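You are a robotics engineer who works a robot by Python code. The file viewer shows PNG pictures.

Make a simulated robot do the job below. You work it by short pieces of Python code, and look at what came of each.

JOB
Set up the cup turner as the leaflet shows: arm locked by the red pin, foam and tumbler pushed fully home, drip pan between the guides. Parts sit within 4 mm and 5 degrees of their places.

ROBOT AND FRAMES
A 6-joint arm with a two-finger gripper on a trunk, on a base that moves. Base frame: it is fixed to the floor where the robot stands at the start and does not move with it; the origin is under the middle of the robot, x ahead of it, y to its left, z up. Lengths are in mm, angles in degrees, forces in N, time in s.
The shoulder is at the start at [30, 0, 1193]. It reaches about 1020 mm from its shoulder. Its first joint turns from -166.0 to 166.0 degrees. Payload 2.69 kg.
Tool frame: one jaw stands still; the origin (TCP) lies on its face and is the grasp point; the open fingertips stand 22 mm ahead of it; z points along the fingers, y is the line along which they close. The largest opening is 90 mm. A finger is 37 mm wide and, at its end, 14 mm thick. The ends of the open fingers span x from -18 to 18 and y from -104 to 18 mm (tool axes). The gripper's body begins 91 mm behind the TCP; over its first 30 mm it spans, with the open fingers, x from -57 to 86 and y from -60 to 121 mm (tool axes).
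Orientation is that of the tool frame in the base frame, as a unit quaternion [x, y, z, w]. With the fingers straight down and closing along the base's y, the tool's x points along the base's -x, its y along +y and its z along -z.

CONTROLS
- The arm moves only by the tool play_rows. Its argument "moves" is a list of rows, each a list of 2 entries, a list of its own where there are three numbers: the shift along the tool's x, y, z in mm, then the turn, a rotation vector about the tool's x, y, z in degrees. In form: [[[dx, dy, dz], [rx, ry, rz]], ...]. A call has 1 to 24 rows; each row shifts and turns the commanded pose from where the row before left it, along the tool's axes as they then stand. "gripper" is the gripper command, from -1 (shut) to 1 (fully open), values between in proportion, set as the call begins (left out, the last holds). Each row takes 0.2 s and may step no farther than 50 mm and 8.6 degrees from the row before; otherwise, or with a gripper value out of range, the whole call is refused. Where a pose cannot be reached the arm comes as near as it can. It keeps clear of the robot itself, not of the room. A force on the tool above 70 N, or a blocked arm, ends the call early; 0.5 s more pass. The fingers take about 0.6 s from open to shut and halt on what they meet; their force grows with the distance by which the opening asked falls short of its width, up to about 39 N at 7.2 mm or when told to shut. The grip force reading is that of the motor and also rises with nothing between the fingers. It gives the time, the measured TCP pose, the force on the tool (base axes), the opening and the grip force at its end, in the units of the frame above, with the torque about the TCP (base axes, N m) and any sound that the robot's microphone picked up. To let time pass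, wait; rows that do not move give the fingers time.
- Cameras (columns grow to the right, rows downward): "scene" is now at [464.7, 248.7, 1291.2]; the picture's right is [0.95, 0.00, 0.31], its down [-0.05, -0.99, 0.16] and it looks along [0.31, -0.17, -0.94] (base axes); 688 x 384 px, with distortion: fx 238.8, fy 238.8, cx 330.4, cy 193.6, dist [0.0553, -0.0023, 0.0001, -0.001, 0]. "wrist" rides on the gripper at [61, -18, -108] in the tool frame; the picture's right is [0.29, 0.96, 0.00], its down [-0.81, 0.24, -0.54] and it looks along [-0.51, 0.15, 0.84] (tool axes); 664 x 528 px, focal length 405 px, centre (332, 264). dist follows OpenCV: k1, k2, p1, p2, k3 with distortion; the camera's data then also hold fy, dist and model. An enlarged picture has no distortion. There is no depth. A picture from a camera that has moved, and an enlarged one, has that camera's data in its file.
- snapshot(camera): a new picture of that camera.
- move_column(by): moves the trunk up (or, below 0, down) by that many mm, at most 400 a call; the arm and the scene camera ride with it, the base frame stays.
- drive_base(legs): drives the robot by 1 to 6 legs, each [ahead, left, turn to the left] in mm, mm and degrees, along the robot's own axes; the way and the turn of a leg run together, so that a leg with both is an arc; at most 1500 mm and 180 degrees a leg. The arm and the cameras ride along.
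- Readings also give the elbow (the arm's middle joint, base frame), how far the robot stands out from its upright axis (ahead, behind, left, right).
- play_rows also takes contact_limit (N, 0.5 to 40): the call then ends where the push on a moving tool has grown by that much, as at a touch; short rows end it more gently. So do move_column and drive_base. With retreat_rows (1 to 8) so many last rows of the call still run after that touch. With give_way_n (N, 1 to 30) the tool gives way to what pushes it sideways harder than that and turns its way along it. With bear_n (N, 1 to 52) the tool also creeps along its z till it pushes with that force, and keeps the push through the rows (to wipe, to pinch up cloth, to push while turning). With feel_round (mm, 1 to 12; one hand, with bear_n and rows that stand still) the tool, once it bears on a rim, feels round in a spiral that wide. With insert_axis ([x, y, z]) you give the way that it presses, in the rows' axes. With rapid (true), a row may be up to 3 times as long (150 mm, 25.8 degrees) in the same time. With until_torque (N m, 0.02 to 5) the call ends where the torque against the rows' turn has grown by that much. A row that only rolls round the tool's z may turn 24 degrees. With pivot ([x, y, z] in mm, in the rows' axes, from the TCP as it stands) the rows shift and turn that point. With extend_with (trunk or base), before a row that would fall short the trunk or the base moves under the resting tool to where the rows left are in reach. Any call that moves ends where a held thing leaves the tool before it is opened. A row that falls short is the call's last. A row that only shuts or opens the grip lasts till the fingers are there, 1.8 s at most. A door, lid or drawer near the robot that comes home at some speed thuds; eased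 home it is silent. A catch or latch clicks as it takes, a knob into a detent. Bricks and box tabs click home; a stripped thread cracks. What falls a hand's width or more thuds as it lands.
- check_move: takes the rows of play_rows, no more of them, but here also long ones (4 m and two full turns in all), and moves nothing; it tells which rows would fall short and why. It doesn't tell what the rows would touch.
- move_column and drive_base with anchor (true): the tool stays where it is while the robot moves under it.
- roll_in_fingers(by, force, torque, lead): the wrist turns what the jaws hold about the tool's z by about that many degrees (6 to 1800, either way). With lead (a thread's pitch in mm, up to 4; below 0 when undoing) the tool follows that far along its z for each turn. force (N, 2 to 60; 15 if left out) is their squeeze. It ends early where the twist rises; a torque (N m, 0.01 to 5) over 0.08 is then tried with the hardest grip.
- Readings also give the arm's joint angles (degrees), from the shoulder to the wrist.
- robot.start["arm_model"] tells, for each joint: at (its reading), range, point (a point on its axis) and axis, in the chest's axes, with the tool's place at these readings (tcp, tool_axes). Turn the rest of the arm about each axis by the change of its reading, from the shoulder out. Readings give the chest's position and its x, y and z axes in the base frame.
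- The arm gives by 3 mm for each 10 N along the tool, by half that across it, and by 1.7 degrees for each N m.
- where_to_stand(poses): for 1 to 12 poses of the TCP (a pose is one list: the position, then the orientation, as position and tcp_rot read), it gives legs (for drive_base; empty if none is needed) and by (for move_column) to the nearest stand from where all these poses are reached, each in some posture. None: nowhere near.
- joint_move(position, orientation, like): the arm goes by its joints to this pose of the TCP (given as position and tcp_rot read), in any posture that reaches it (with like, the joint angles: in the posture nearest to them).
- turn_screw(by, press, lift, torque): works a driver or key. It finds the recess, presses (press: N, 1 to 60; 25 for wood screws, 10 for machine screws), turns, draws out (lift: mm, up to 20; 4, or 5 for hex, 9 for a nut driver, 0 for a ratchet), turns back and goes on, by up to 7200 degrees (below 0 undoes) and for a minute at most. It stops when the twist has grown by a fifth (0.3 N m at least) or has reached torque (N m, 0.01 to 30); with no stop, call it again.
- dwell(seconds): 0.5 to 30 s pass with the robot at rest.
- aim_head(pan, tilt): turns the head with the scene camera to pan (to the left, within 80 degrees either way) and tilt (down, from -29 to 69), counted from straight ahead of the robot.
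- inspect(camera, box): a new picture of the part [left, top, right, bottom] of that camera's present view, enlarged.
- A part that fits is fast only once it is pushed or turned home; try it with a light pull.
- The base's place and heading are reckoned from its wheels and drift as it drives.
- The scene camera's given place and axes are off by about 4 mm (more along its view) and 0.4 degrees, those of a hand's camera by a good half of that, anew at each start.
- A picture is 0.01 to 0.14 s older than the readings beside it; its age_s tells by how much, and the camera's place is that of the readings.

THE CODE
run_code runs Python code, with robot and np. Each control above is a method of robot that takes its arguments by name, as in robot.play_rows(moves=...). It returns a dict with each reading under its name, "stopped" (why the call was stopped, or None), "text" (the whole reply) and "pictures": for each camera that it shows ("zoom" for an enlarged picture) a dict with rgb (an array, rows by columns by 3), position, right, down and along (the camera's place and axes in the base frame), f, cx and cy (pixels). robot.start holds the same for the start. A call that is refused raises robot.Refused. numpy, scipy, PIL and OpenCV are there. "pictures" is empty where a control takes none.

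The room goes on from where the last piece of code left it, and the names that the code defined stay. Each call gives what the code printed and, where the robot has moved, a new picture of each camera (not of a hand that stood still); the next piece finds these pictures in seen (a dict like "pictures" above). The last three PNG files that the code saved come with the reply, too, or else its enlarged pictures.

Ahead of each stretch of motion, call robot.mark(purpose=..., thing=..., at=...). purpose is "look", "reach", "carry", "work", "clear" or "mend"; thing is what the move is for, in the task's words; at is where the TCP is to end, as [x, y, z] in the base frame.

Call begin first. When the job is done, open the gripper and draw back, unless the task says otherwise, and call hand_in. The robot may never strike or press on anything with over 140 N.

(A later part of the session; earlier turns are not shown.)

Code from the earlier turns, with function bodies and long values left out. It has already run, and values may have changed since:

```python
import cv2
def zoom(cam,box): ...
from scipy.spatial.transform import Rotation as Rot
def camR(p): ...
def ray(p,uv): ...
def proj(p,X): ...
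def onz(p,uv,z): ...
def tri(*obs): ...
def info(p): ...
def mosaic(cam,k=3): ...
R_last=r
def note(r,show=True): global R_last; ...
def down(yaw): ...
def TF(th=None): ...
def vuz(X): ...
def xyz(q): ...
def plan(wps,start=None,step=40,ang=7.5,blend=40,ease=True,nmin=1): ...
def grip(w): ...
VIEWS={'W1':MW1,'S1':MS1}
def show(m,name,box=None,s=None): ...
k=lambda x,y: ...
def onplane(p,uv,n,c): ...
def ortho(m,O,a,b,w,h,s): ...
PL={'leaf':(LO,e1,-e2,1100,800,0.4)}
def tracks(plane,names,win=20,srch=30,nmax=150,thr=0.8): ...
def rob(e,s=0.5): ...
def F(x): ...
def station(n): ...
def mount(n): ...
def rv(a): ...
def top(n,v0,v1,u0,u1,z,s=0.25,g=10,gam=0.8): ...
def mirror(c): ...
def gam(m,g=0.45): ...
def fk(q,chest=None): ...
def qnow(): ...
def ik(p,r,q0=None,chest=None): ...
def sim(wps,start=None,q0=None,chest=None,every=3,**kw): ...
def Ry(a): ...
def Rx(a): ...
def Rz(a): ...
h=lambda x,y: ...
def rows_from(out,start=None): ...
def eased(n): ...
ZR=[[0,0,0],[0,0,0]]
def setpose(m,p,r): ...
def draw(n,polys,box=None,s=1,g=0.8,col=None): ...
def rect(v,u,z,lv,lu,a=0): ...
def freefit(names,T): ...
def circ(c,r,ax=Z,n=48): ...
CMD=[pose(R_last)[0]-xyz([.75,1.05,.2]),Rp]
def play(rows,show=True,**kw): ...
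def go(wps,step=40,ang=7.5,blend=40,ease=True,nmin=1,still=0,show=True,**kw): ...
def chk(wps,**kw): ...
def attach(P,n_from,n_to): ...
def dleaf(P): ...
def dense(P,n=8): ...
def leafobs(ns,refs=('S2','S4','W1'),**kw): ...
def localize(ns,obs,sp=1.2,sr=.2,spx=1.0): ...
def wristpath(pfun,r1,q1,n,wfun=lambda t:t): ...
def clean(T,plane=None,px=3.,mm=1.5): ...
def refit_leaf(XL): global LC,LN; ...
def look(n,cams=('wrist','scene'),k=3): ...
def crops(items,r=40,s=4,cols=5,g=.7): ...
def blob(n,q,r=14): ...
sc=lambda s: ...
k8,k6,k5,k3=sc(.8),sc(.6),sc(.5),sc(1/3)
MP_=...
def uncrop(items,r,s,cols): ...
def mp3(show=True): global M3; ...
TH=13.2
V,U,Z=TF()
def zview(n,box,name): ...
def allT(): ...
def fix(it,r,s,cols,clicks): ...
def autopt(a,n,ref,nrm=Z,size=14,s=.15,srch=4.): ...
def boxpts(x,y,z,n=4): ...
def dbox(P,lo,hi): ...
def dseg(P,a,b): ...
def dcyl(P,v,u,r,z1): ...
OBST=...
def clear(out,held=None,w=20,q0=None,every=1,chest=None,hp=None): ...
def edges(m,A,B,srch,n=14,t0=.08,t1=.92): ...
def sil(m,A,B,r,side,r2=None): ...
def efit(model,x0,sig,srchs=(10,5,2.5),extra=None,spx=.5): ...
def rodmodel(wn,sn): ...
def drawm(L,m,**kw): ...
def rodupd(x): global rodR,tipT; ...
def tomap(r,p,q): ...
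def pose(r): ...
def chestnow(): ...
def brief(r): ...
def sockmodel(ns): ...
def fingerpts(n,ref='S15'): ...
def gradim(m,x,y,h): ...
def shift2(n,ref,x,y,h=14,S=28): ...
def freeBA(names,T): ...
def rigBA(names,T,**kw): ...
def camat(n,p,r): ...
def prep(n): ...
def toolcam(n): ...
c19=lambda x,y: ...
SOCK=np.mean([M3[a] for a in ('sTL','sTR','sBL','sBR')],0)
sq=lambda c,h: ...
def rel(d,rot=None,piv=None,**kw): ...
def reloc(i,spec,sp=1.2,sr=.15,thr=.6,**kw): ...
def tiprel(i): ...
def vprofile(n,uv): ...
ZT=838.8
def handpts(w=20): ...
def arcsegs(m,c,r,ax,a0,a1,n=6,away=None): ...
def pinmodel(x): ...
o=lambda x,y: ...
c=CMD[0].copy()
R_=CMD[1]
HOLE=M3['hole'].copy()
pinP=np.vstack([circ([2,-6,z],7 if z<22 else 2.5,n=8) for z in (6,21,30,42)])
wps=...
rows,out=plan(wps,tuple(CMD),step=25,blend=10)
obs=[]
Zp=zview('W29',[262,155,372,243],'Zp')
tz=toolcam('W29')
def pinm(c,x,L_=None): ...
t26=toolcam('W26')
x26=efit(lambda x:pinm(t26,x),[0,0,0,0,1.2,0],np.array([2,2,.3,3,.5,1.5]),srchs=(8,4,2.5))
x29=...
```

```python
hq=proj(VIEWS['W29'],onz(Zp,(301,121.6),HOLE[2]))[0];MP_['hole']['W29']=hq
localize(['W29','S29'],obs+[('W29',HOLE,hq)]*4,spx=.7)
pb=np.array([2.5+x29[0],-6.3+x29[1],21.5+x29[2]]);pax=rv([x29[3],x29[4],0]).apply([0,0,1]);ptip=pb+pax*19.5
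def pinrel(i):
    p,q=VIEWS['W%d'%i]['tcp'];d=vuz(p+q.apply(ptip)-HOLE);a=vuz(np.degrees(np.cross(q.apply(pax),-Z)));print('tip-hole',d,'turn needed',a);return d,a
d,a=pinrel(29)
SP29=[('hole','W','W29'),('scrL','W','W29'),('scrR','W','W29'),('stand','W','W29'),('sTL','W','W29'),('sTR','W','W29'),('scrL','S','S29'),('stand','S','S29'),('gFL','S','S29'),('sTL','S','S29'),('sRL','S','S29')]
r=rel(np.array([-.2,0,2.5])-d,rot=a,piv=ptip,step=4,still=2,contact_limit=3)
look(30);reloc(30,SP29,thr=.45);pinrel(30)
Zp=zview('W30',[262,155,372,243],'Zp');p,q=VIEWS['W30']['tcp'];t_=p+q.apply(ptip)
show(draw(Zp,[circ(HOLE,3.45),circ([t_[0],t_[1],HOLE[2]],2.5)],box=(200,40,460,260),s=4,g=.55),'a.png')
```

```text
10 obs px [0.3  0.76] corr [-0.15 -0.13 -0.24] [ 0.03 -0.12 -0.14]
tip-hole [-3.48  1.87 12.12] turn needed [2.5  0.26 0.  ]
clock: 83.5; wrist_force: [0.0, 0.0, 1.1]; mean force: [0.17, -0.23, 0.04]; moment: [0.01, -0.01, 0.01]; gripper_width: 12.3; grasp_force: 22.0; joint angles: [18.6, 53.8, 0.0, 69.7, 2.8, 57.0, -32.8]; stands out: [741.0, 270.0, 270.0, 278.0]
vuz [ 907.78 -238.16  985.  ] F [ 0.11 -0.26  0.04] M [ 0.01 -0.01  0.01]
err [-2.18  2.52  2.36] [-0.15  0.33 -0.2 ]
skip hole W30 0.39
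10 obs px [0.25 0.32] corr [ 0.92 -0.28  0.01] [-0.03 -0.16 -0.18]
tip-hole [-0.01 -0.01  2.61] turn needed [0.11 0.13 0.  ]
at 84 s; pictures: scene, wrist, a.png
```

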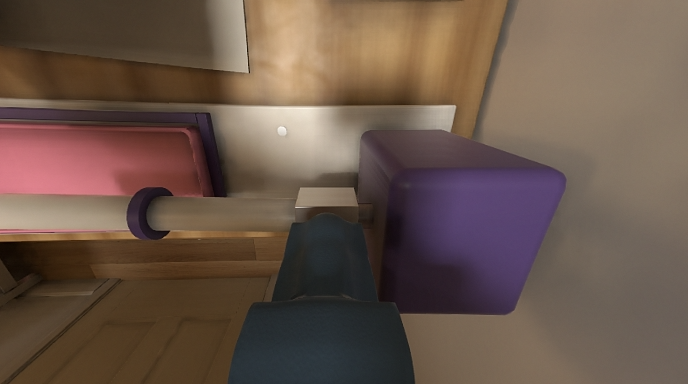

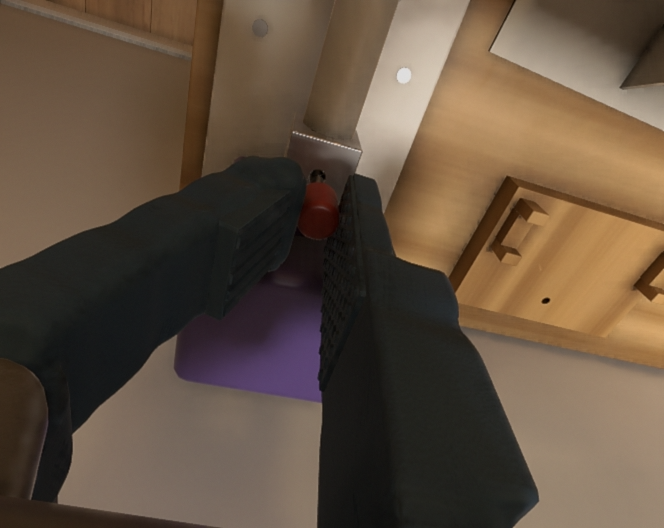

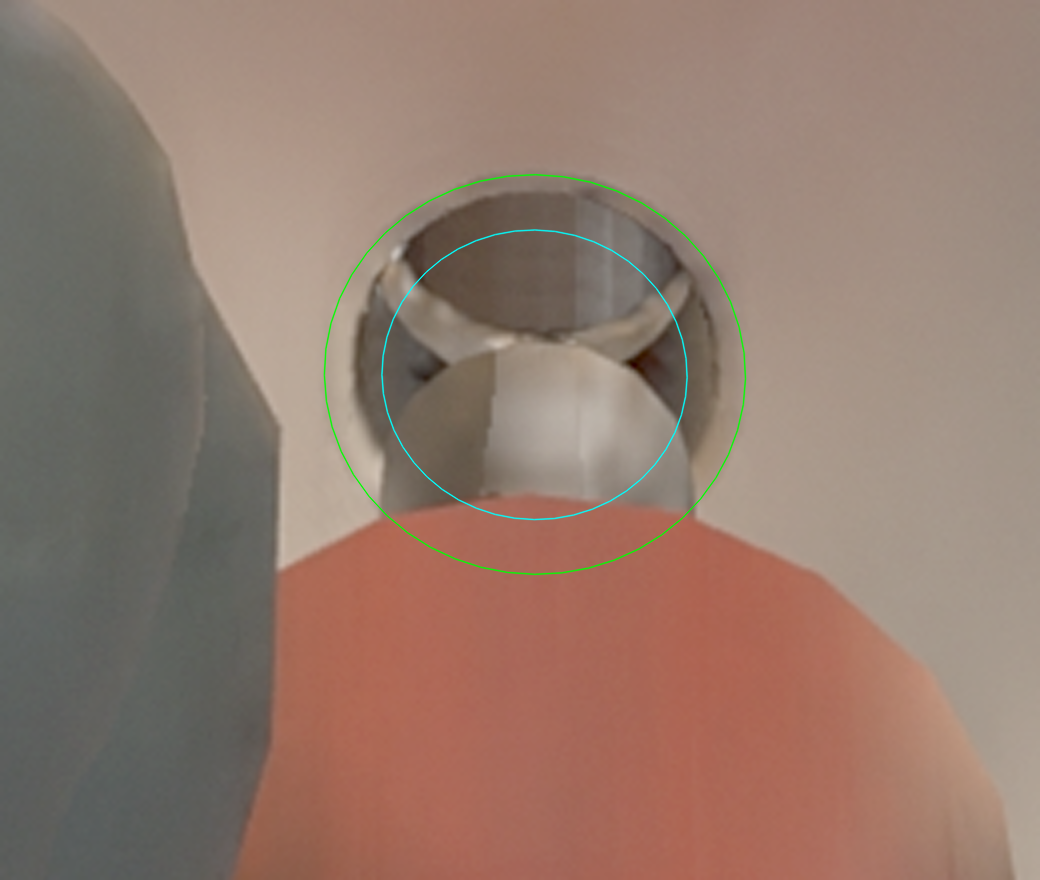

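```python
robot.mark(purpose='work',thing='red pin',at=(np.array(R_last['position'])-Z*22).round(1).tolist())
c=CMD[0].copy();R_=CMD[1]
out=[(c+xyz([-.2,0,-d]),R_) for d in (1.5,3,4.5,6,8,9.5,11,12.5,14,16,18,19.5,21,22,22.6)]
r=play(rows_from(out,tuple(CMD))+[ZR]*2,contact_limit=3)
look(31);reloc(31,SP29,thr=.45);pinrel(31)
Zp=zview('W31',[242,135,392,255],'Zp');p,q=VIEWS['W31']['tcp']
show(draw(Zp,[circ(HOLE,7),circ(HOLE+Z*14.2,7)],s=1.6,g=.55),'a.png')
```

```text
STOPPED stopped in row 4: the force on the tool changed by as much as was asked; the commanded pose now lies on the row's line, as far along as the tool got
clock: 84.8; wrist_force: [0.2, 0.2, -0.1]; moment: [0.03, -0.01, 0.0]; gripper_width: 12.3; grasp_force: 22.4; joint angles: [18.6, 54.1, 0.0, 69.6, 2.8, 56.7, -32.9]; stands out: [741.0, 270.0, 270.0, 279.0]; stopped in row 4: the force on the tool changed by as much as was asked; the commanded pose now lies on the row's line, as far along as the tool got
vuz [ 908.49 -238.63  981.7 ] F [ 0.24  0.15 -0.1 ] M [ 0.03 -0.02  0.  ]
err [-1.27  2.05 21.66] [-0.15  0.33 -0.2 ]
skip hole W31 0.34
10 obs px [0.26 0.52] corr [-0.07 -0.67 -0.01] [ 0.02 -0.14 -0.16]
tip-hole [-0.3  -0.84 -0.71] turn needed [0.07 0.12 0.  ]
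at 85 s; pictures: scene, wrist, a.png
```

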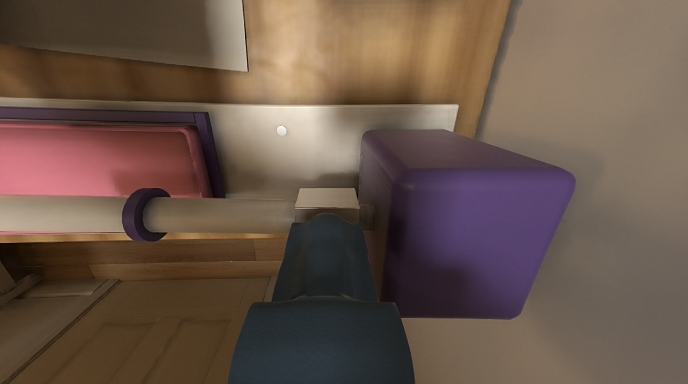

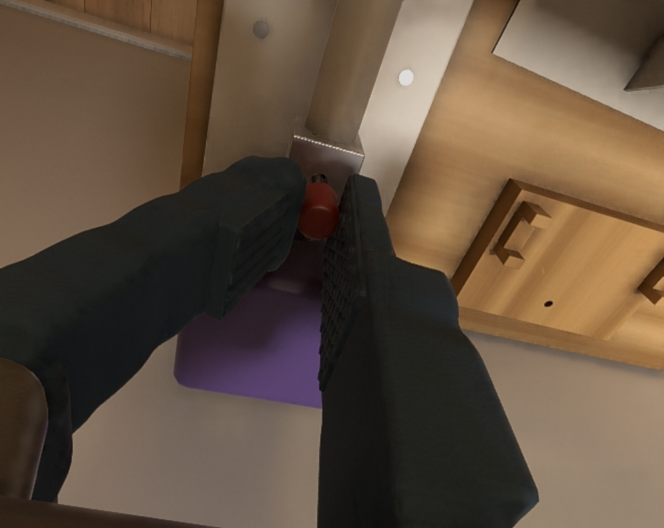

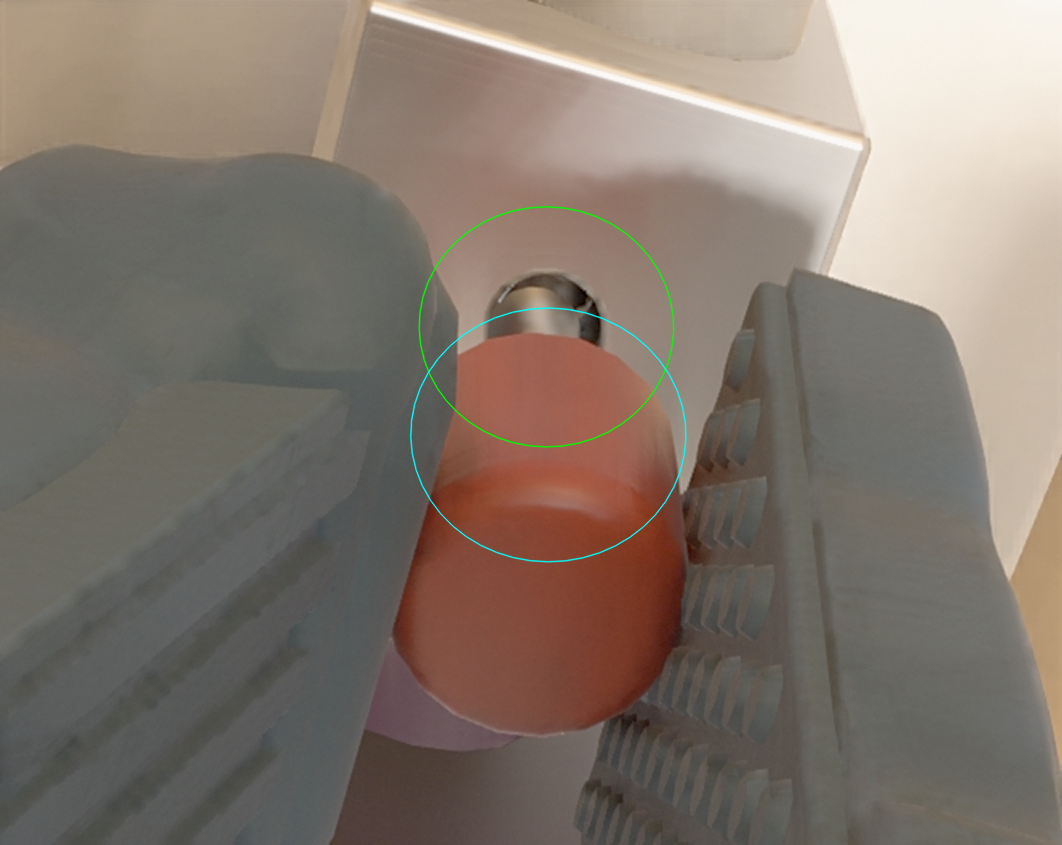

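```python
c=CMD[0].copy();R_=CMD[1]
out=[(c+xyz([.1,.7,-d]),R_) for d in (0,1,2,3.5,5,6.5,8,9.5,11,13,15,16.5,18,18.8,19.3)]
r=play(rows_from(out,tuple(CMD))+[ZR]*2,contact_limit=4)
look(32);reloc(32,SP29,thr=.45);pinrel(32)
Zp=zview('W32',[242,135,392,255],'Zp');p,q=VIEWS['W32']['tcp']
show(draw(Zp,[circ(HOLE,7),circ(HOLE+Z*14.2,7)],s=1.6,g=.55),'a.png')
```

```text
STOPPED stopped in row 9: the held thing left the tool; the commanded pose is now the measured one
clock: 86.8; wrist_force: [-1.6, 0.2, 0.4]; moment: [0.01, -0.01, 0.02]; gripper_width: 6.4; grasp_force: 0.1; joint angles: [18.6, 55.0, 0.0, 69.3, 2.8, 56.2, -32.9]; stands out: [743.0, 270.0, 270.0, 279.0]; stopped in row 9: the held thing left the tool; the commanded pose is now the measured one
vuz [ 910.15 -239.01  972.6 ] F [-1.51  0.56  0.4 ] M [ 0.01 -0.01  0.02]
err [ 1.56 -1.08 10.2 ] [-0.15  0.33 -0.2 ]
skip hole W32 0.29
10 obs px [0.48 0.82] corr [-0.39 -0.28  0.6 ] [-0.02 -0.2  -0.16]
tip-hole [ 1.08 -0.87 -9.2 ] turn needed [0.1  0.17 0.  ]
at 87 s; pictures: scene, wrist, a.png
```

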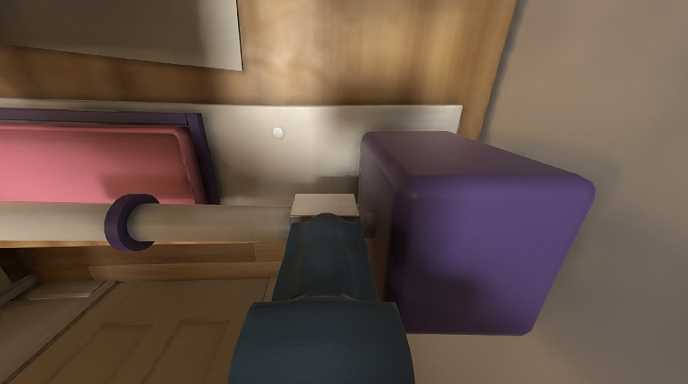

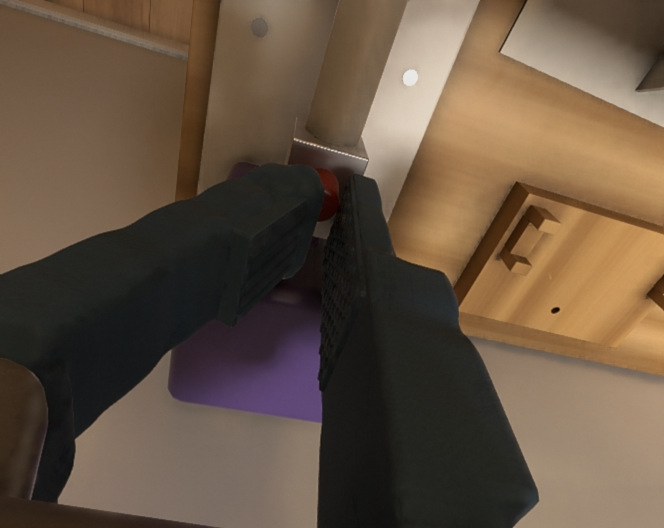

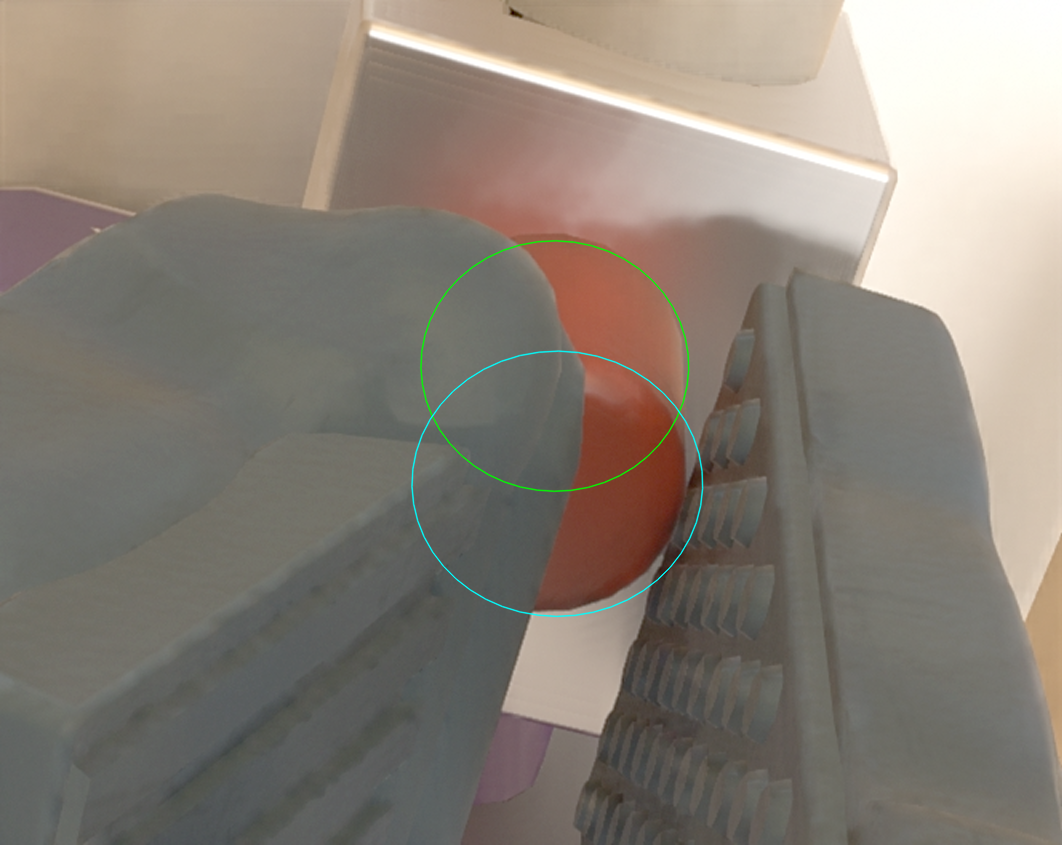

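```python
c=CMD[0].copy();R_=CMD[1]
out=[(c+xyz(a),R_) for a in ([0,2.5,.3],[-.5,5,0],[-.5,5.5,-1],[-.5,5.5,-2],[-.5,5.5,-3],[-.5,5.5,-4],[-.5,5.5,-5],[-.5,5.5,-6],[-.5,5.5,-7])]
r=play(rows_from(out,tuple(CMD)),contact_limit=6)
look(33);reloc(33,SP29[1:],thr=.45);print(vuz(VIEWS['W33']['tcp'][0]))
robot.mark(purpose='clear',thing='red pin',at=(np.array(R_last['position'])+Z*70).round(1).tolist())
r=rel([4,0,70],step=20,gripper=grip(7))
```

```text
STOPPED stopped in row 9: the force on the tool changed by as much as was asked; the commanded pose now lies on the row's line, as far along as the tool got
clock: 89.4; wrist_force: [0.3, 1.0, 2.5]; moment: [0.0, 0.02, -0.01]; gripper_width: 6.2; grasp_force: 0.1; joint angles: [18.2, 54.9, 0.0, 70.2, 2.8, 55.4, -32.5]; stands out: [741.0, 270.0, 270.0, 274.0]; stopped in row 9: the force on the tool changed by as much as was asked; the commanded pose now lies on the row's line, as far along as the tool got
vuz [ 910.23 -233.8   969.6 ] F [0.52 0.91 2.5 ] M [ 0.    0.02 -0.01]
err [ 0.58 -0.28  4.  ] [-0.15  0.33 -0.08]
10 obs px [0.44 4.99] corr [-0.61 -0.35  0.21] [-0.11 -0.12 -0.28]
[ 909.63 -234.15  969.81]
clock: 90.9; wrist_force: [0.3, 0.2, 0.1]; moment: [-0.01, 0.0, 0.03]; gripper_width: 6.4; grasp_force: 0.0; joint angles: [18.0, 50.3, 0.0, 67.7, 2.6, 62.4, -32.0]; stands out: [743.0, 270.0, 270.0, 272.0]
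vuz [ 914.17 -233.17 1039.  ] F [0.34 0.13 0.1 ] M [-0.01  0.    0.03]
err [-0.06  0.62 -0.6 ] [-0.15  0.33 -0.08]
at 91 s; pictures: scene, wrist, 707_zoom.png, 708_zoom.png, 709_zoom.png
```

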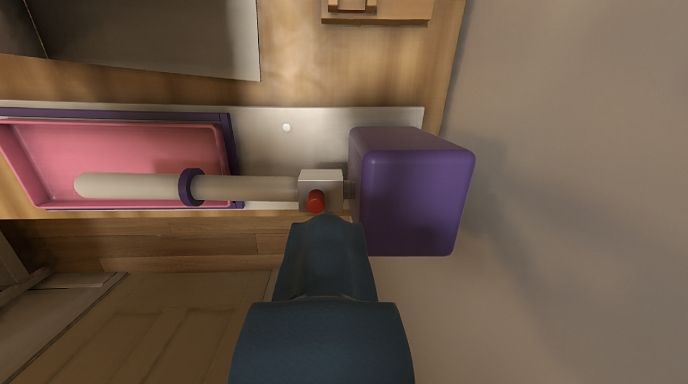

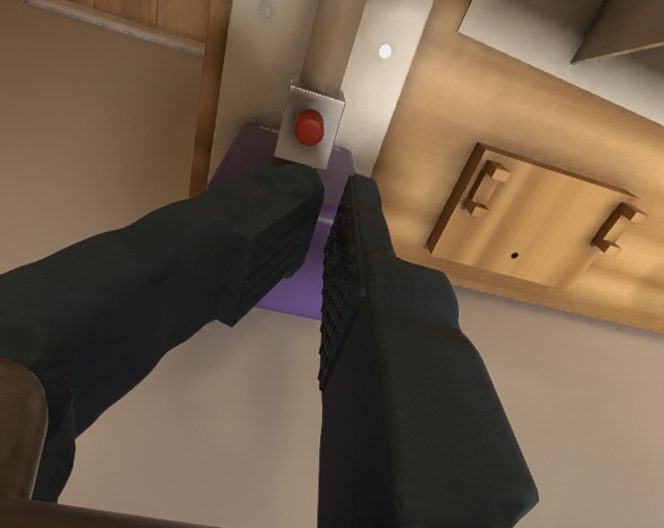

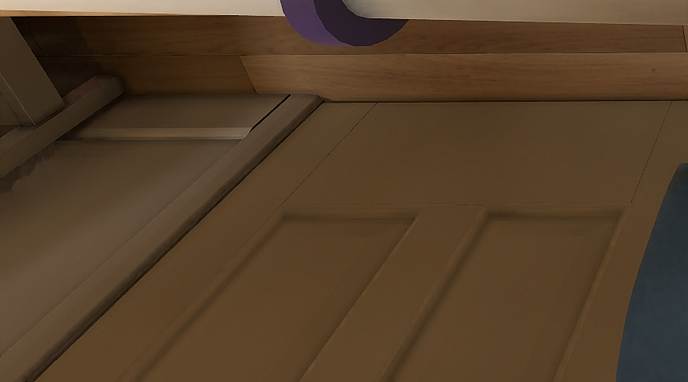

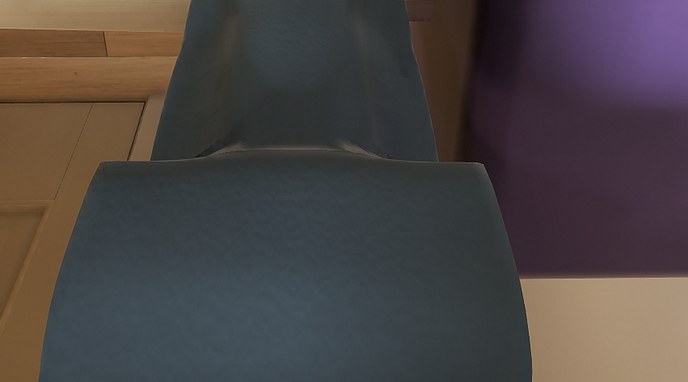

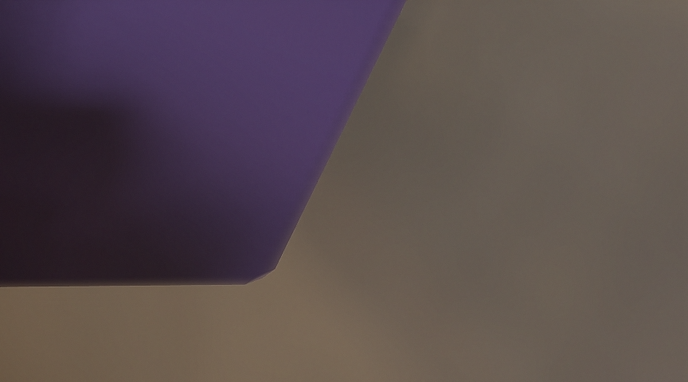

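```python
look(34);reloc(34,SP29[1:],thr=.45)
zview('W34',[255,80,365,168],'Zp');zview('S34',[265,165,380,229],'Zq')
pm_=[circ(HOLE,7),circ(HOLE+Z*14.5,7)]
show(np.hstack([draw('Zp',pm_,box=(100,0,564,528),s=1.2),cv2.resize(draw('Zq',pm_,box=(150,0,530,382),s=1.66),(630,634))]),'a.png')
def armax(x):
    S=SOCK+xyz([x[4],x[0],x[1]]);d=xyz([1,np.radians(x[2]),np.radians(x[3])]);return S,d/np.linalg.norm(d)
def armmodel(x):
    S,d=armax(x);T=lambda t:S-d*t;L=[];r=10.6+x[5]
    for n,spans in (('S34',[(5,75),(95,160)]),('S29',[(12,75),(95,160)]),('W34',[(3,30)]),('W29',[(3,45)]),('W24',[(3,75),(105,160)]),('S24',[(95,160)])):
        for a,b in spans:
            for sd in (1,-1): L.append((VIEWS[n],*sil(VIEWS[n],T(a),T(b),r,sd)))
    return L
xa=efit(armmodel,np.zeros(6),np.array([1,1,2,3,.01,.3]),srchs=(12,6,3));print(xa);AS,AD=armax(xa);print('tip',vuz(AS-AD*170),'collar',vuz(AS-AD*90))
am=[circ(AS-AD*84,16,AD),circ(AS-AD*90,16,AD),circ(AS-AD*168,10.6,AD),circ(AS-AD*170,9.5,AD)]
show(np.vstack([draw('S34',am,box=(180,450,1080,680),s=1.6),draw('S24',am,box=(800,530,1700,760),s=1.6)]),'b.png')
FO=np.r_[M3['foam'][:2],ZT];prof=[(0,36),(8,36),(8,33),(70,32),(75.5,29)]
fm=[circ(FO+Z*h_,r_) for h_,r_ in prof]
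show(np.hstack([draw('S5',fm,box=(380,380,1300,1152),s=.9),draw('W5',fm,box=(1180,250,1992,1180),s=.9*772/930)]),'c.png')
```

```text
9 obs px [0.34 0.54] corr [-0.66 -0.36 -0.17] [-0.04 -0.2  -0.18]
edge res [(9, 1.1), (9, 0.7), (13, 0.5), (5, -0.6), (9, 0.8), (7, 0.3), (14, -0.0), (11, -1.2), (14, -0.1), (14, -0.2), (14, 0.4), (13, 0.2), (9, 0.1), (8, 0.6), (8, -0.3), (14, -1.4), (12, 0.3)]
[ 0.75 -1.33  0.11 -1.32 -0.   -0.17]
tip [ 721.44 -243.42  929.59] collar [ 801.42 -243.27  927.74]
at 91 s; pictures: a.png, b.png, c.png
```

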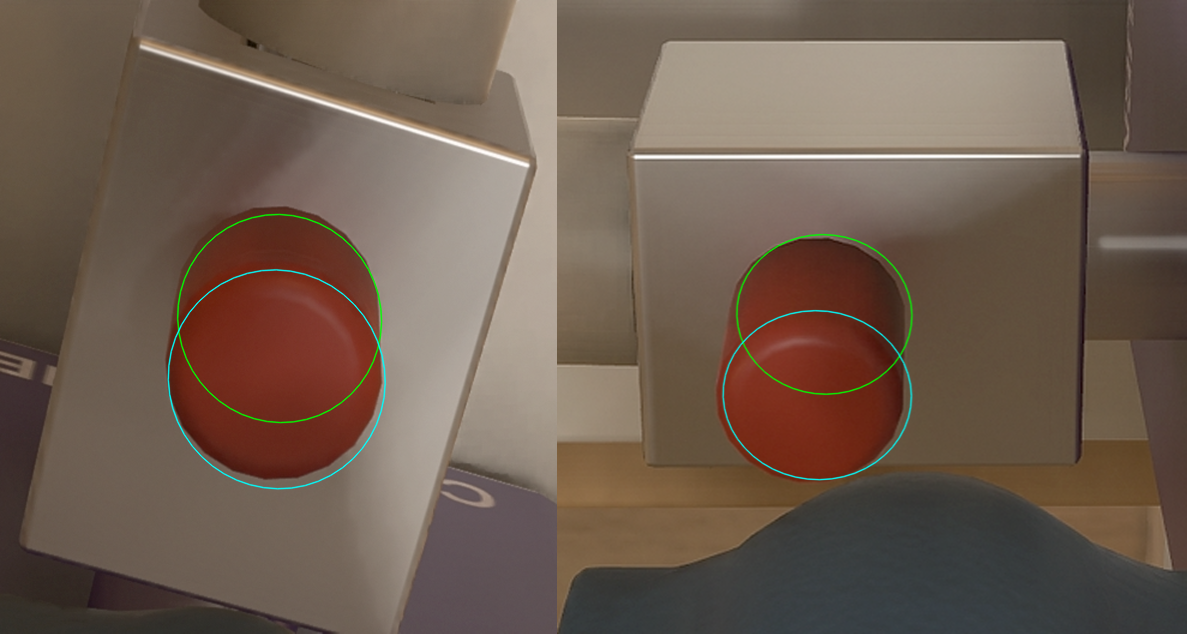

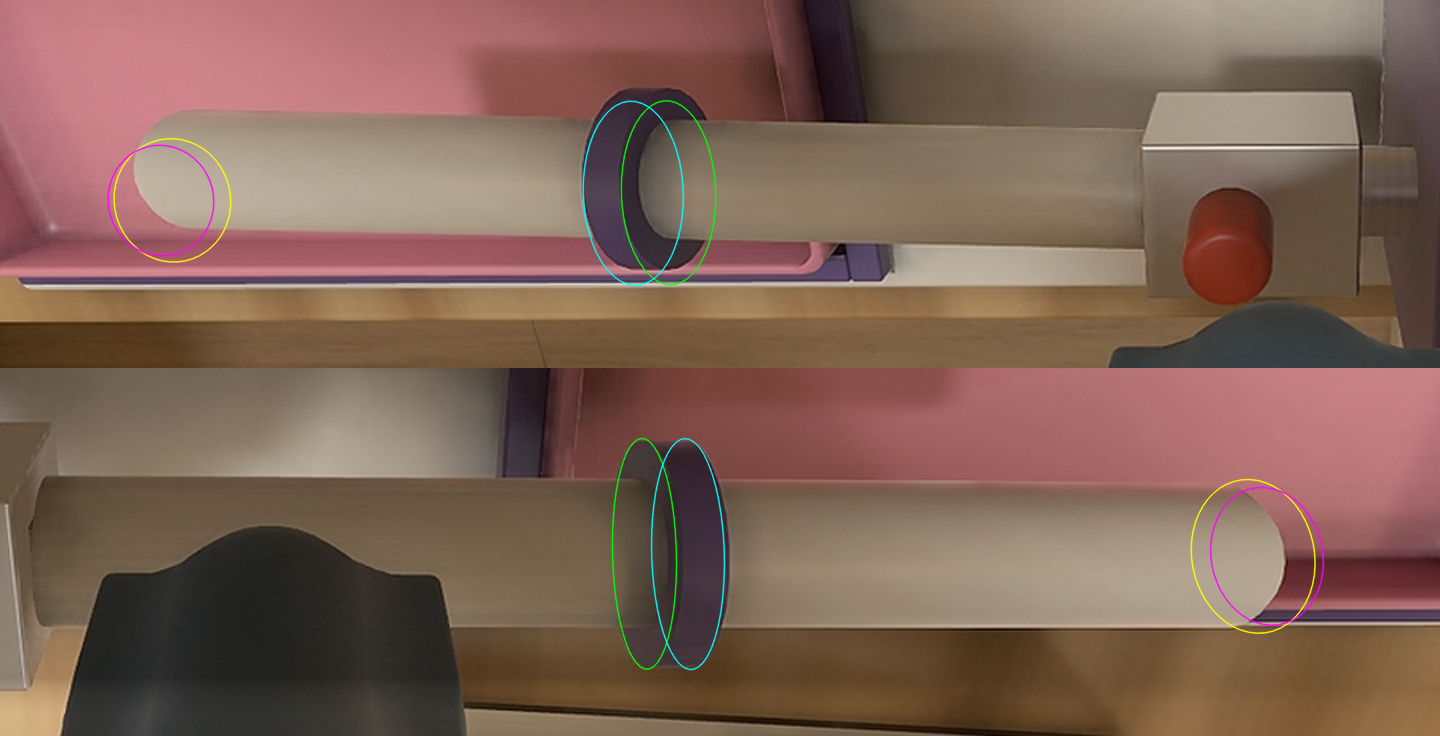

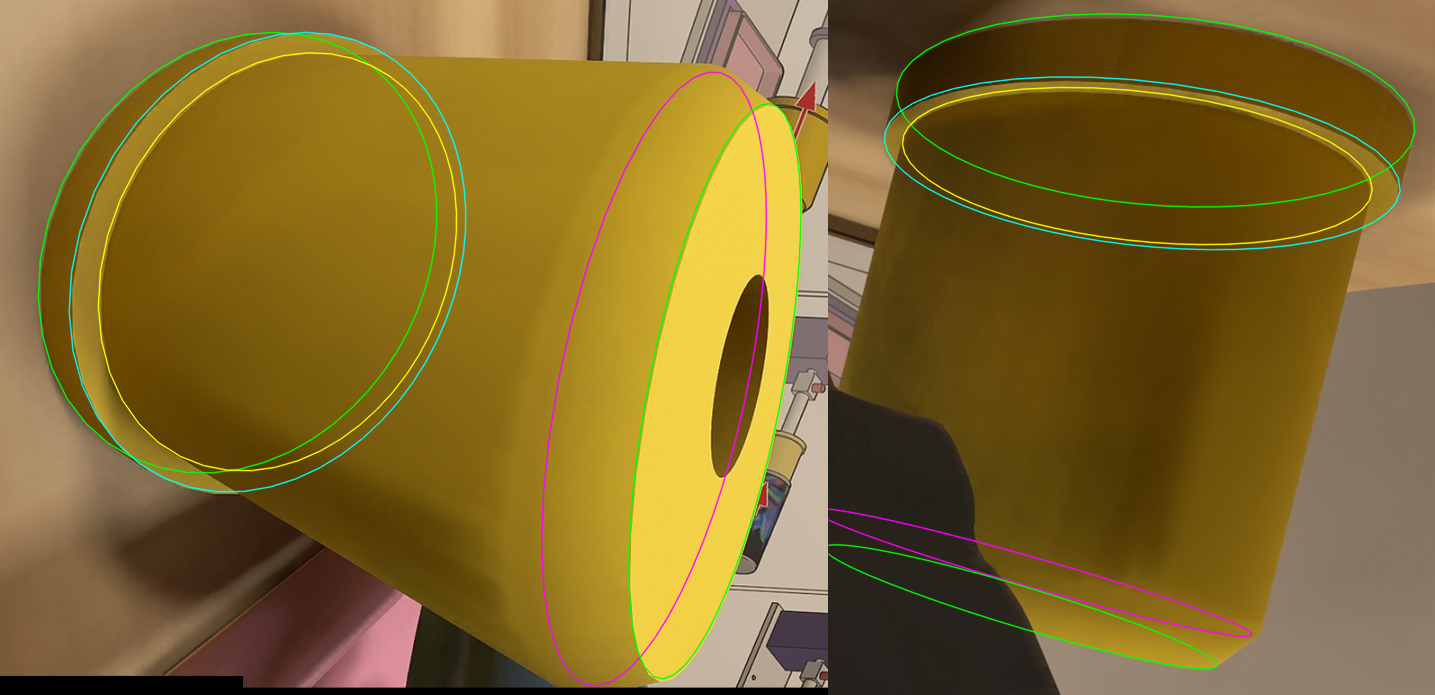

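```python
def armmodel(x):
    S,d=armax(x);T=lambda t:S-d*t;L=[];r=10.6+x[5]
    for n,spans in (('S34',[(5,75),(100,155)]),('S33',[(15,75),(105,150)]),('W34',[(3,30)]),('W33',[(5,45)]),('W24',[(3,75),(105,155)]),('S24',[(100,155)])):
        for a,b in spans:
            for sd in (1,-1): L.append((VIEWS[n],*sil(VIEWS[n],T(a),T(b),r,sd)))
    return L
xa=efit(armmodel,[0,-.3,0,1.8,-.5,0],np.array([1,1,2,3,.01,.3]),srchs=(12,6,3));print(xa);AS,AD=armax(xa);print('tip',vuz(AS-AD*168),'collar',vuz(AS-AD*90))
am=[circ(AS-AD*84,16,AD),circ(AS-AD*90,16,AD),circ(AS-AD*166,10.6,AD),circ(AS-AD*168,9,AD)]
show(np.vstack([draw('S34',am,box=(180,450,1080,680),s=1.6),draw('S24',am,box=(800,530,1700,760),s=1.6)]),'b.png')
TU=xyz([941,214,ZT]);tm=[circ(TU,37),circ(TU+Z*7,37),circ(TU+Z*160,37),circ(TU+Z*180,37)]
show(np.hstack([draw('S18',tm[:2],box=(0,300,500,700),s=1.2),draw('S13',tm[:2],box=(0,280,350,560),s=480/280),draw('S1',tm[2:],box=(1170,620,1400,850),s=480/230)]),'a.png')
O_,a_,b_=PL['leaf'][:3];show(np.vstack([ortho(VIEWS['S3'],O_+a_*318+b_*215,a_,b_,1400,560,.08),ortho(VIEWS['S4'],O_+a_*115+b_*170,a_,b_,1400,650,.15)]),'c.png')
```

```text
edge res [(14, 0.4), (14, 0.0), (14, 0.2), (14, 0.1), (14, 0.1), (14, -0.2), (14, 0.9), (12, -0.2), (14, -0.3), (14, 0.7), (14, -0.0), (13, 0.7), (14, -0.6), (14, -1.0), (14, -0.3), (14, -0.6), (14, 0.5), (14, -0.0)]
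[ 0.32 -0.34 -1.09  1.25 -0.5  -0.1 ]
tip [ 722.96 -240.33  922.97] collar [ 800.93 -241.82  924.68]
at 91 s; pictures: b.png, a.png, c.png
```

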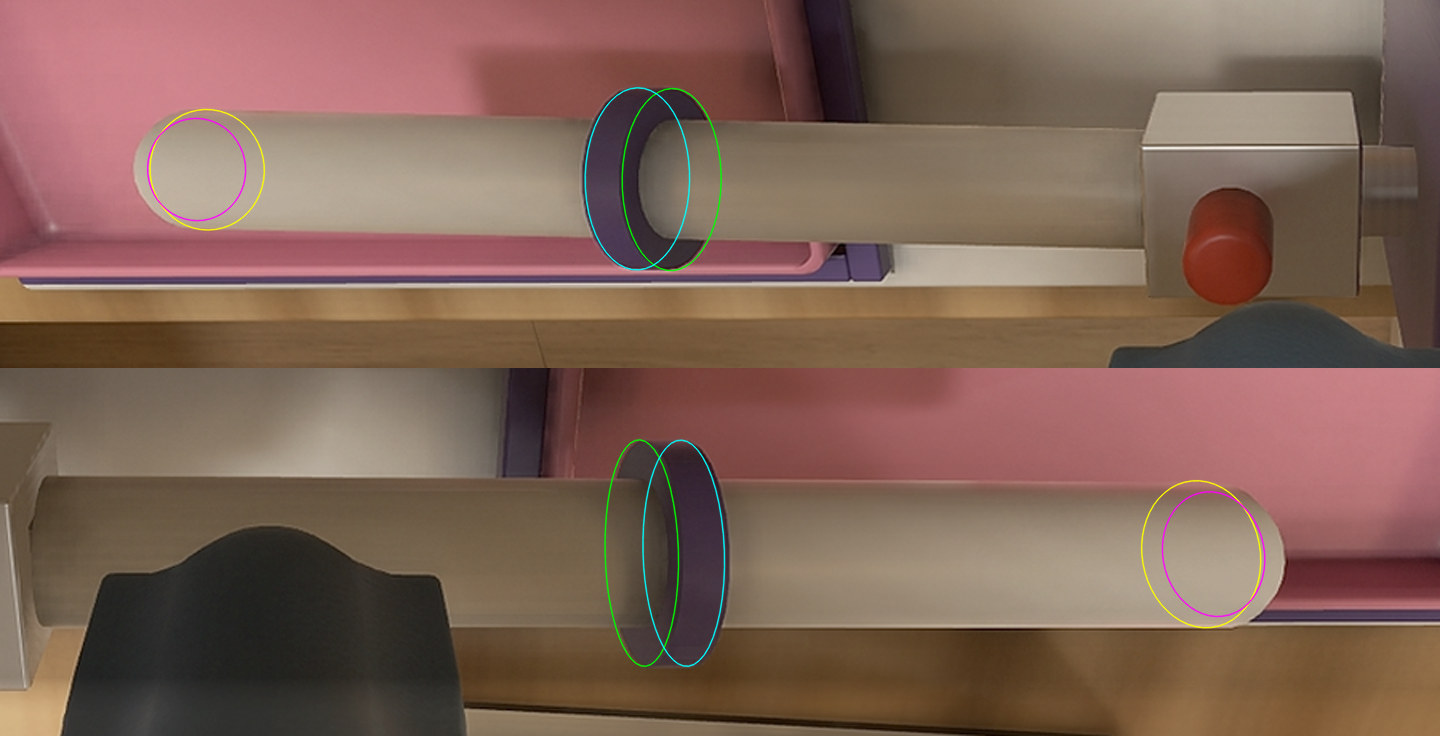

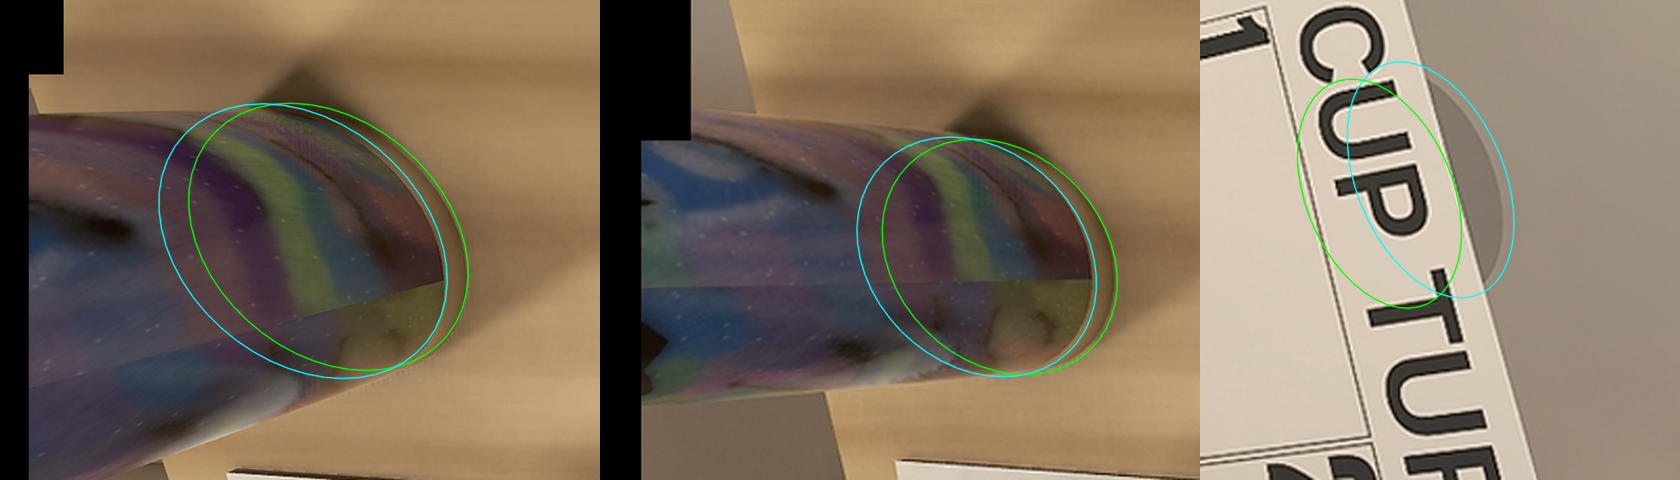

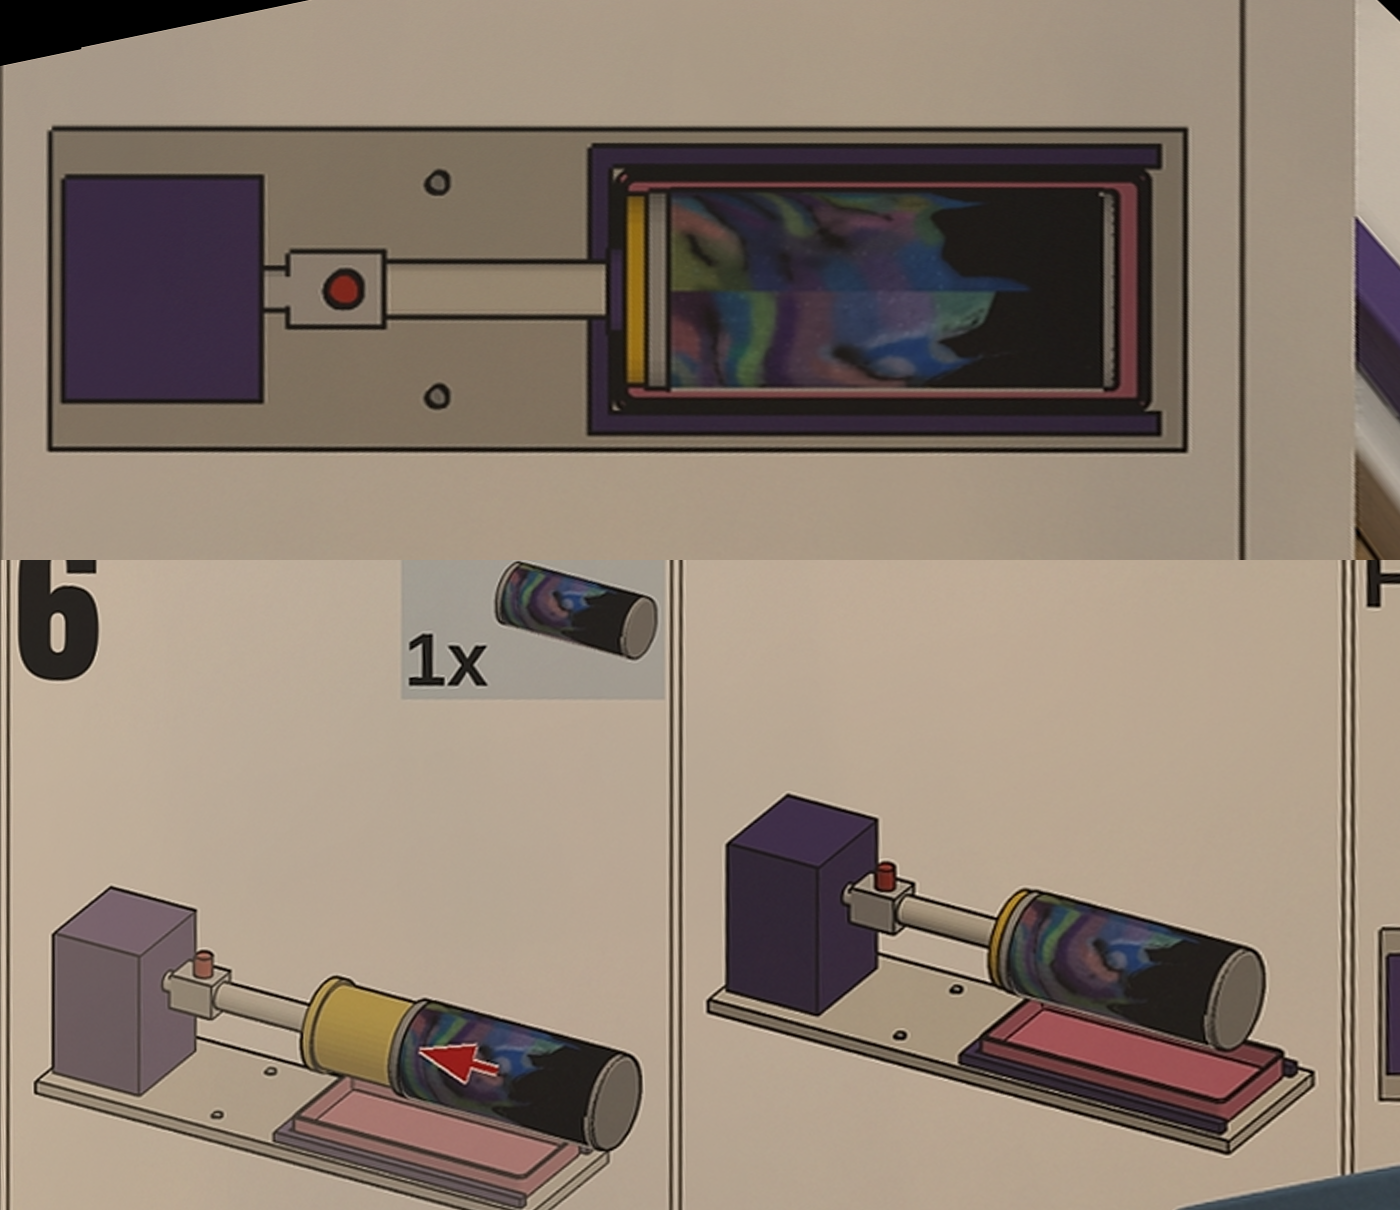

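```python
def frame(z,y):
    z=np.array(z,float);z/=np.linalg.norm(z);y=np.array(y,float);y=y-z*(y@z);y/=np.linalg.norm(y);return Rot.from_matrix(np.array([np.cross(y,z),y,z]).T)
Rf=frame(V,-U)
for v_ in (640,748):
    for s_ in ([60,50,120,70,90,30],[60,50,120,-110,-90,-150],[60,50,120,-110,-90,150]):
        print(v_,*ik(xyz([v_,-277,927]),Rf,np.array(s_,float)))
OBST['arm']=lambda P:dseg(P,AS,AS-AD*170)-11
OBST['tumb']=lambda P:dcyl(P,941,214,37.5,1015);OBST['foam']=lambda P:dcyl(P,579.3,201.3,33,914.3);OBST['table']=lambda P:dbox(P,(520,-319,810),(1041,281,839))
Rg=down(TH-90);Pg=FO+Z*53.5+Rg.apply([0,33,0])
wps=[(xyz([905,-215,1110]),down(TH-8)),(xyz([800,-90,1165]),down(TH-35)),(xyz([650,130,1080]),down(TH-75)),(Pg+Z*100+V*3,Rg),(Pg+Z*62+V*3,Rg)]
rows,out=plan(wps,tuple(CMD),step=42,blend=40);print(len(rows));qg=clear(out+[(Pg,Rg)],w=80,every=2);chk(wps+[(Pg,Rg)],step=42)
```

```text
640 [ 64.99  68.56 116.78 102.    91.19  -5.34] 1.820077528320452e-05
640 [  65.44   67.08  112.26  -83.01  -88.28 -172.  ] 39.93466477758368
640 [ 64.91  68.86 117.65 -77.11 -91.81 172.  ] 8.07657855177634
748 [ 50.84  68.84 111.14 116.2   90.07  -0.09] 2.124598471958777e-05
748 [  51.5    68.25  108.31  -67.28  -87.81 -172.  ] 25.451643404858974
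748 [ 50.31  69.43 113.67 -61.06 -92.24 172.  ] 25.472709320668688
19
0 [ 912. -230. 1053.] [ 18.  49.  68.   2.  63. -30.]  ['head-leaf 59', 'wcam-leaf 63', 'fing-motor 64']
2 [ 896. -205. 1109.] [ 16.  42.  73.   0.  65. -19.]  ['fing-leaf 76', 'head-leaf 80', 'head-wall 84']
4 [ 851. -150. 1138.] [13. 31. 87. -0. 62. -4.]  ['fing-leaf 28', 'head-leaf 93', 'head-wall 112']
6 [ 803.  -92. 1158.] [ 10.  21. 100.  -0.  59.  12.]  ['fing-leaf 32', 'fing-rib 100', 'head-leaf 111']
8 [ 760.  -31. 1142.] [  5.  14. 113.  -0.  53.  28.]  ['fing-leaf 32', 'fing-rib 86', 'head-leaf 95']
10 [ 717.   32. 1118.] [ -2.  10. 124.  -0.  46.  46.]  ['fing-leaf 60', 'head-leaf 71', 'fing-rib 113']
12 [ 675.   94. 1094.] [-10.   6. 133.  -0.  40.  66.]  ['head-leaf 61', 'fing-leaf 89', 'head-rib 123']
14 [ 640.  150. 1055.] [-20.   7. 141.  -0.  32.  87.]  ['head-leaf 72', 'head-rib 96', 'fing-leaf 104']
16 [619. 193. 994.] [-28.  16. 145.  -0.  19. 104.]  ['fing-foam 59', 'head-leaf 66', 'head-rib 77']
18 [615. 201. 954.] [-30.  23. 145.  -1.  12. 108.]  ['fing-foam 19', 'head-leaf 51', 'head-rib 73']
19 [612. 201. 892.] [-30.  35. 145. -12.   1. 119.]  ['fing-foam 0', 'head-leaf 22', 'fing-table 32']
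20 rows
every row is in reach
at 91 s; pictures: scene, wrist
```

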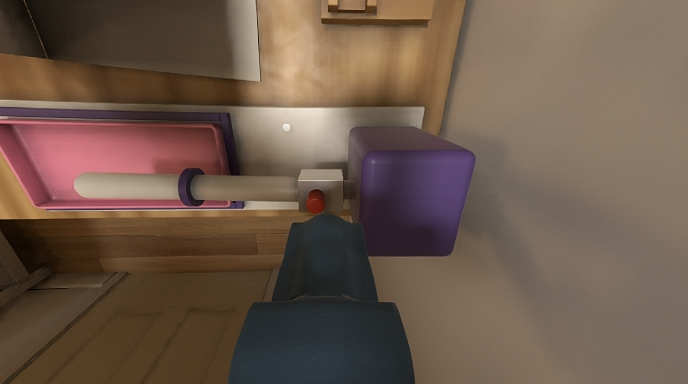

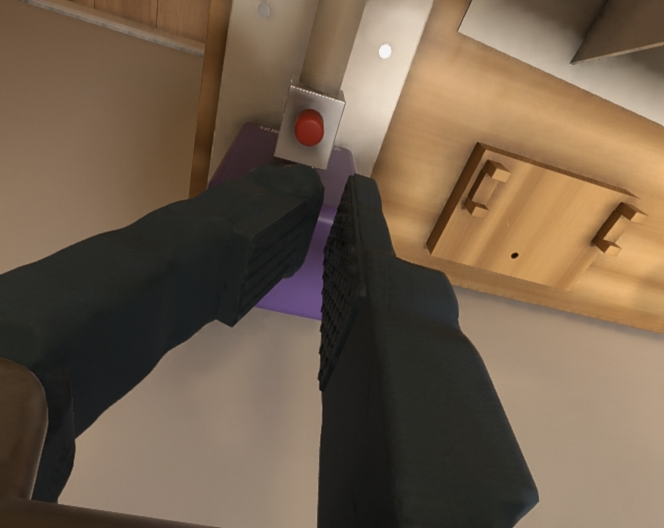

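```python
CMD[0]=CMD[0]*.5+VIEWS['W34']['tcp'][0]*.5
robot.mark(purpose='reach',thing='foam',at=Pg.round(1).tolist())
wps=[(xyz([905,-215,1120]),down(TH-8)),(xyz([800,-90,1178]),down(TH-35)),(xyz([660,130,1150]),down(TH-78)),(Pg+Z*232+V*3,Rg)]
rows,out=plan(wps,tuple(CMD),step=44,blend=40);qg=clear(out,w=80,every=2)
if chk(wps,step=44):
    r=play(rows,gripper=grip(80))
    r=note(robot.move_column(by=-160),False);brief(r);CMD[0]=CMD[0]-Z*160;print(vuz(CMD[0]))
    look(35);localize(['W35','S35'],leafobs(['W35','S35'],thr=.8,srch=15),spx=.5)
    prof=[(0,36),(8,36),(8,32.8),(69.7,32.8),(75.4,29),(75.4,10.75)];fm=[circ(FO+Z*h_,r_) for h_,r_ in prof]
    show(draw('W35',fm,s=.6),'a.png');print(vuz(VIEWS['W35']['tcp'][0]))
```

```text
0 [ 912. -230. 1054.] [ 18.  49.  68.   2.  63. -30.]  ['head-leaf 58', 'wcam-leaf 64', 'fing-motor 65']
2 [ 897. -206. 1117.] [ 16.  42.  72.   0.  66. -19.]  ['fing-leaf 78', 'head-wall 84', 'head-leaf 87']
4 [ 849. -149. 1151.] [13. 30. 87. -0. 63. -4.]  ['fing-leaf 34', 'head-leaf 105', 'head-wall 113']
6 [ 799.  -86. 1173.] [  9.  19. 100.  -0.  60.  14.]  ['fing-leaf 47', 'fing-rib 115', 'head-leaf 126']
8 [ 752.  -15. 1168.] [  3.  11. 113.  -0.  56.  34.]  ['fing-leaf 56', 'fing-rib 117', 'head-leaf 122']
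10 [ 707.   57. 1159.] [ -5.   4. 123.  -0.  52.  56.]  ['fing-leaf 92', 'head-leaf 112', 'body-leaf 158']
12 [ 661.  128. 1148.] [-16.  -1. 132.  -0.  50.  81.]  ['head-leaf 116', 'fing-leaf 132', 'fing-rib 151']
14 [ 623.  189. 1129.] [-28.  -3. 137.  -0.  46. 103.]  ['head-leaf 131', 'fing-leaf 161', 'head-rib 165']
15 [ 615.  201. 1124.] [-30.  -3. 138.  -0.  45. 107.]  ['head-leaf 137', 'head-rib 165', 'fing-leaf 166']
16 rows
every row is in reach
clock: 95.2; wrist_force: [-0.1, 0.1, -0.8]; moment: [0.01, -0.01, -0.02]; gripper_width: 80.5; grasp_force: 0.1; joint angles: [-29.8, -3.1, 0.0, 137.8, 0.0, 45.5, 107.1]; stands out: [421.0, 270.0, 270.0, 270.0]
vuz [ 616.82  204.   1124.8 ] F [-0.07  0.12 -0.8 ] M [ 0.01 -0.01 -0.02]
err [1.49 2.74 0.5 ] [-0.14  0.18 -0.19]
clock: 97.8; wrist_force: [0.3, 0.8, -0.1]; moment: [0.01, -0.02, -0.02]; gripper_width: 80.5; grasp_force: 0.1; joint angles: [-29.7, -3.0, 0.0, 137.8, 0.0, 45.4, 107.0]; stands out: [421.0, 270.0, 270.0, 270.0]
vuz [617.19 202.48 964.9 ] F [ 0.47  0.71 -0.1 ] M [ 0.01 -0.02 -0.02]
[615.33 201.26 964.3 ]
75 obs px [0.4  0.68] corr [0.18 1.03 1.11] [ 0.08  0.19 -0.16]
[617.36 203.5  966.01]
at 98 s; pictures: scene, wrist, a.png
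```

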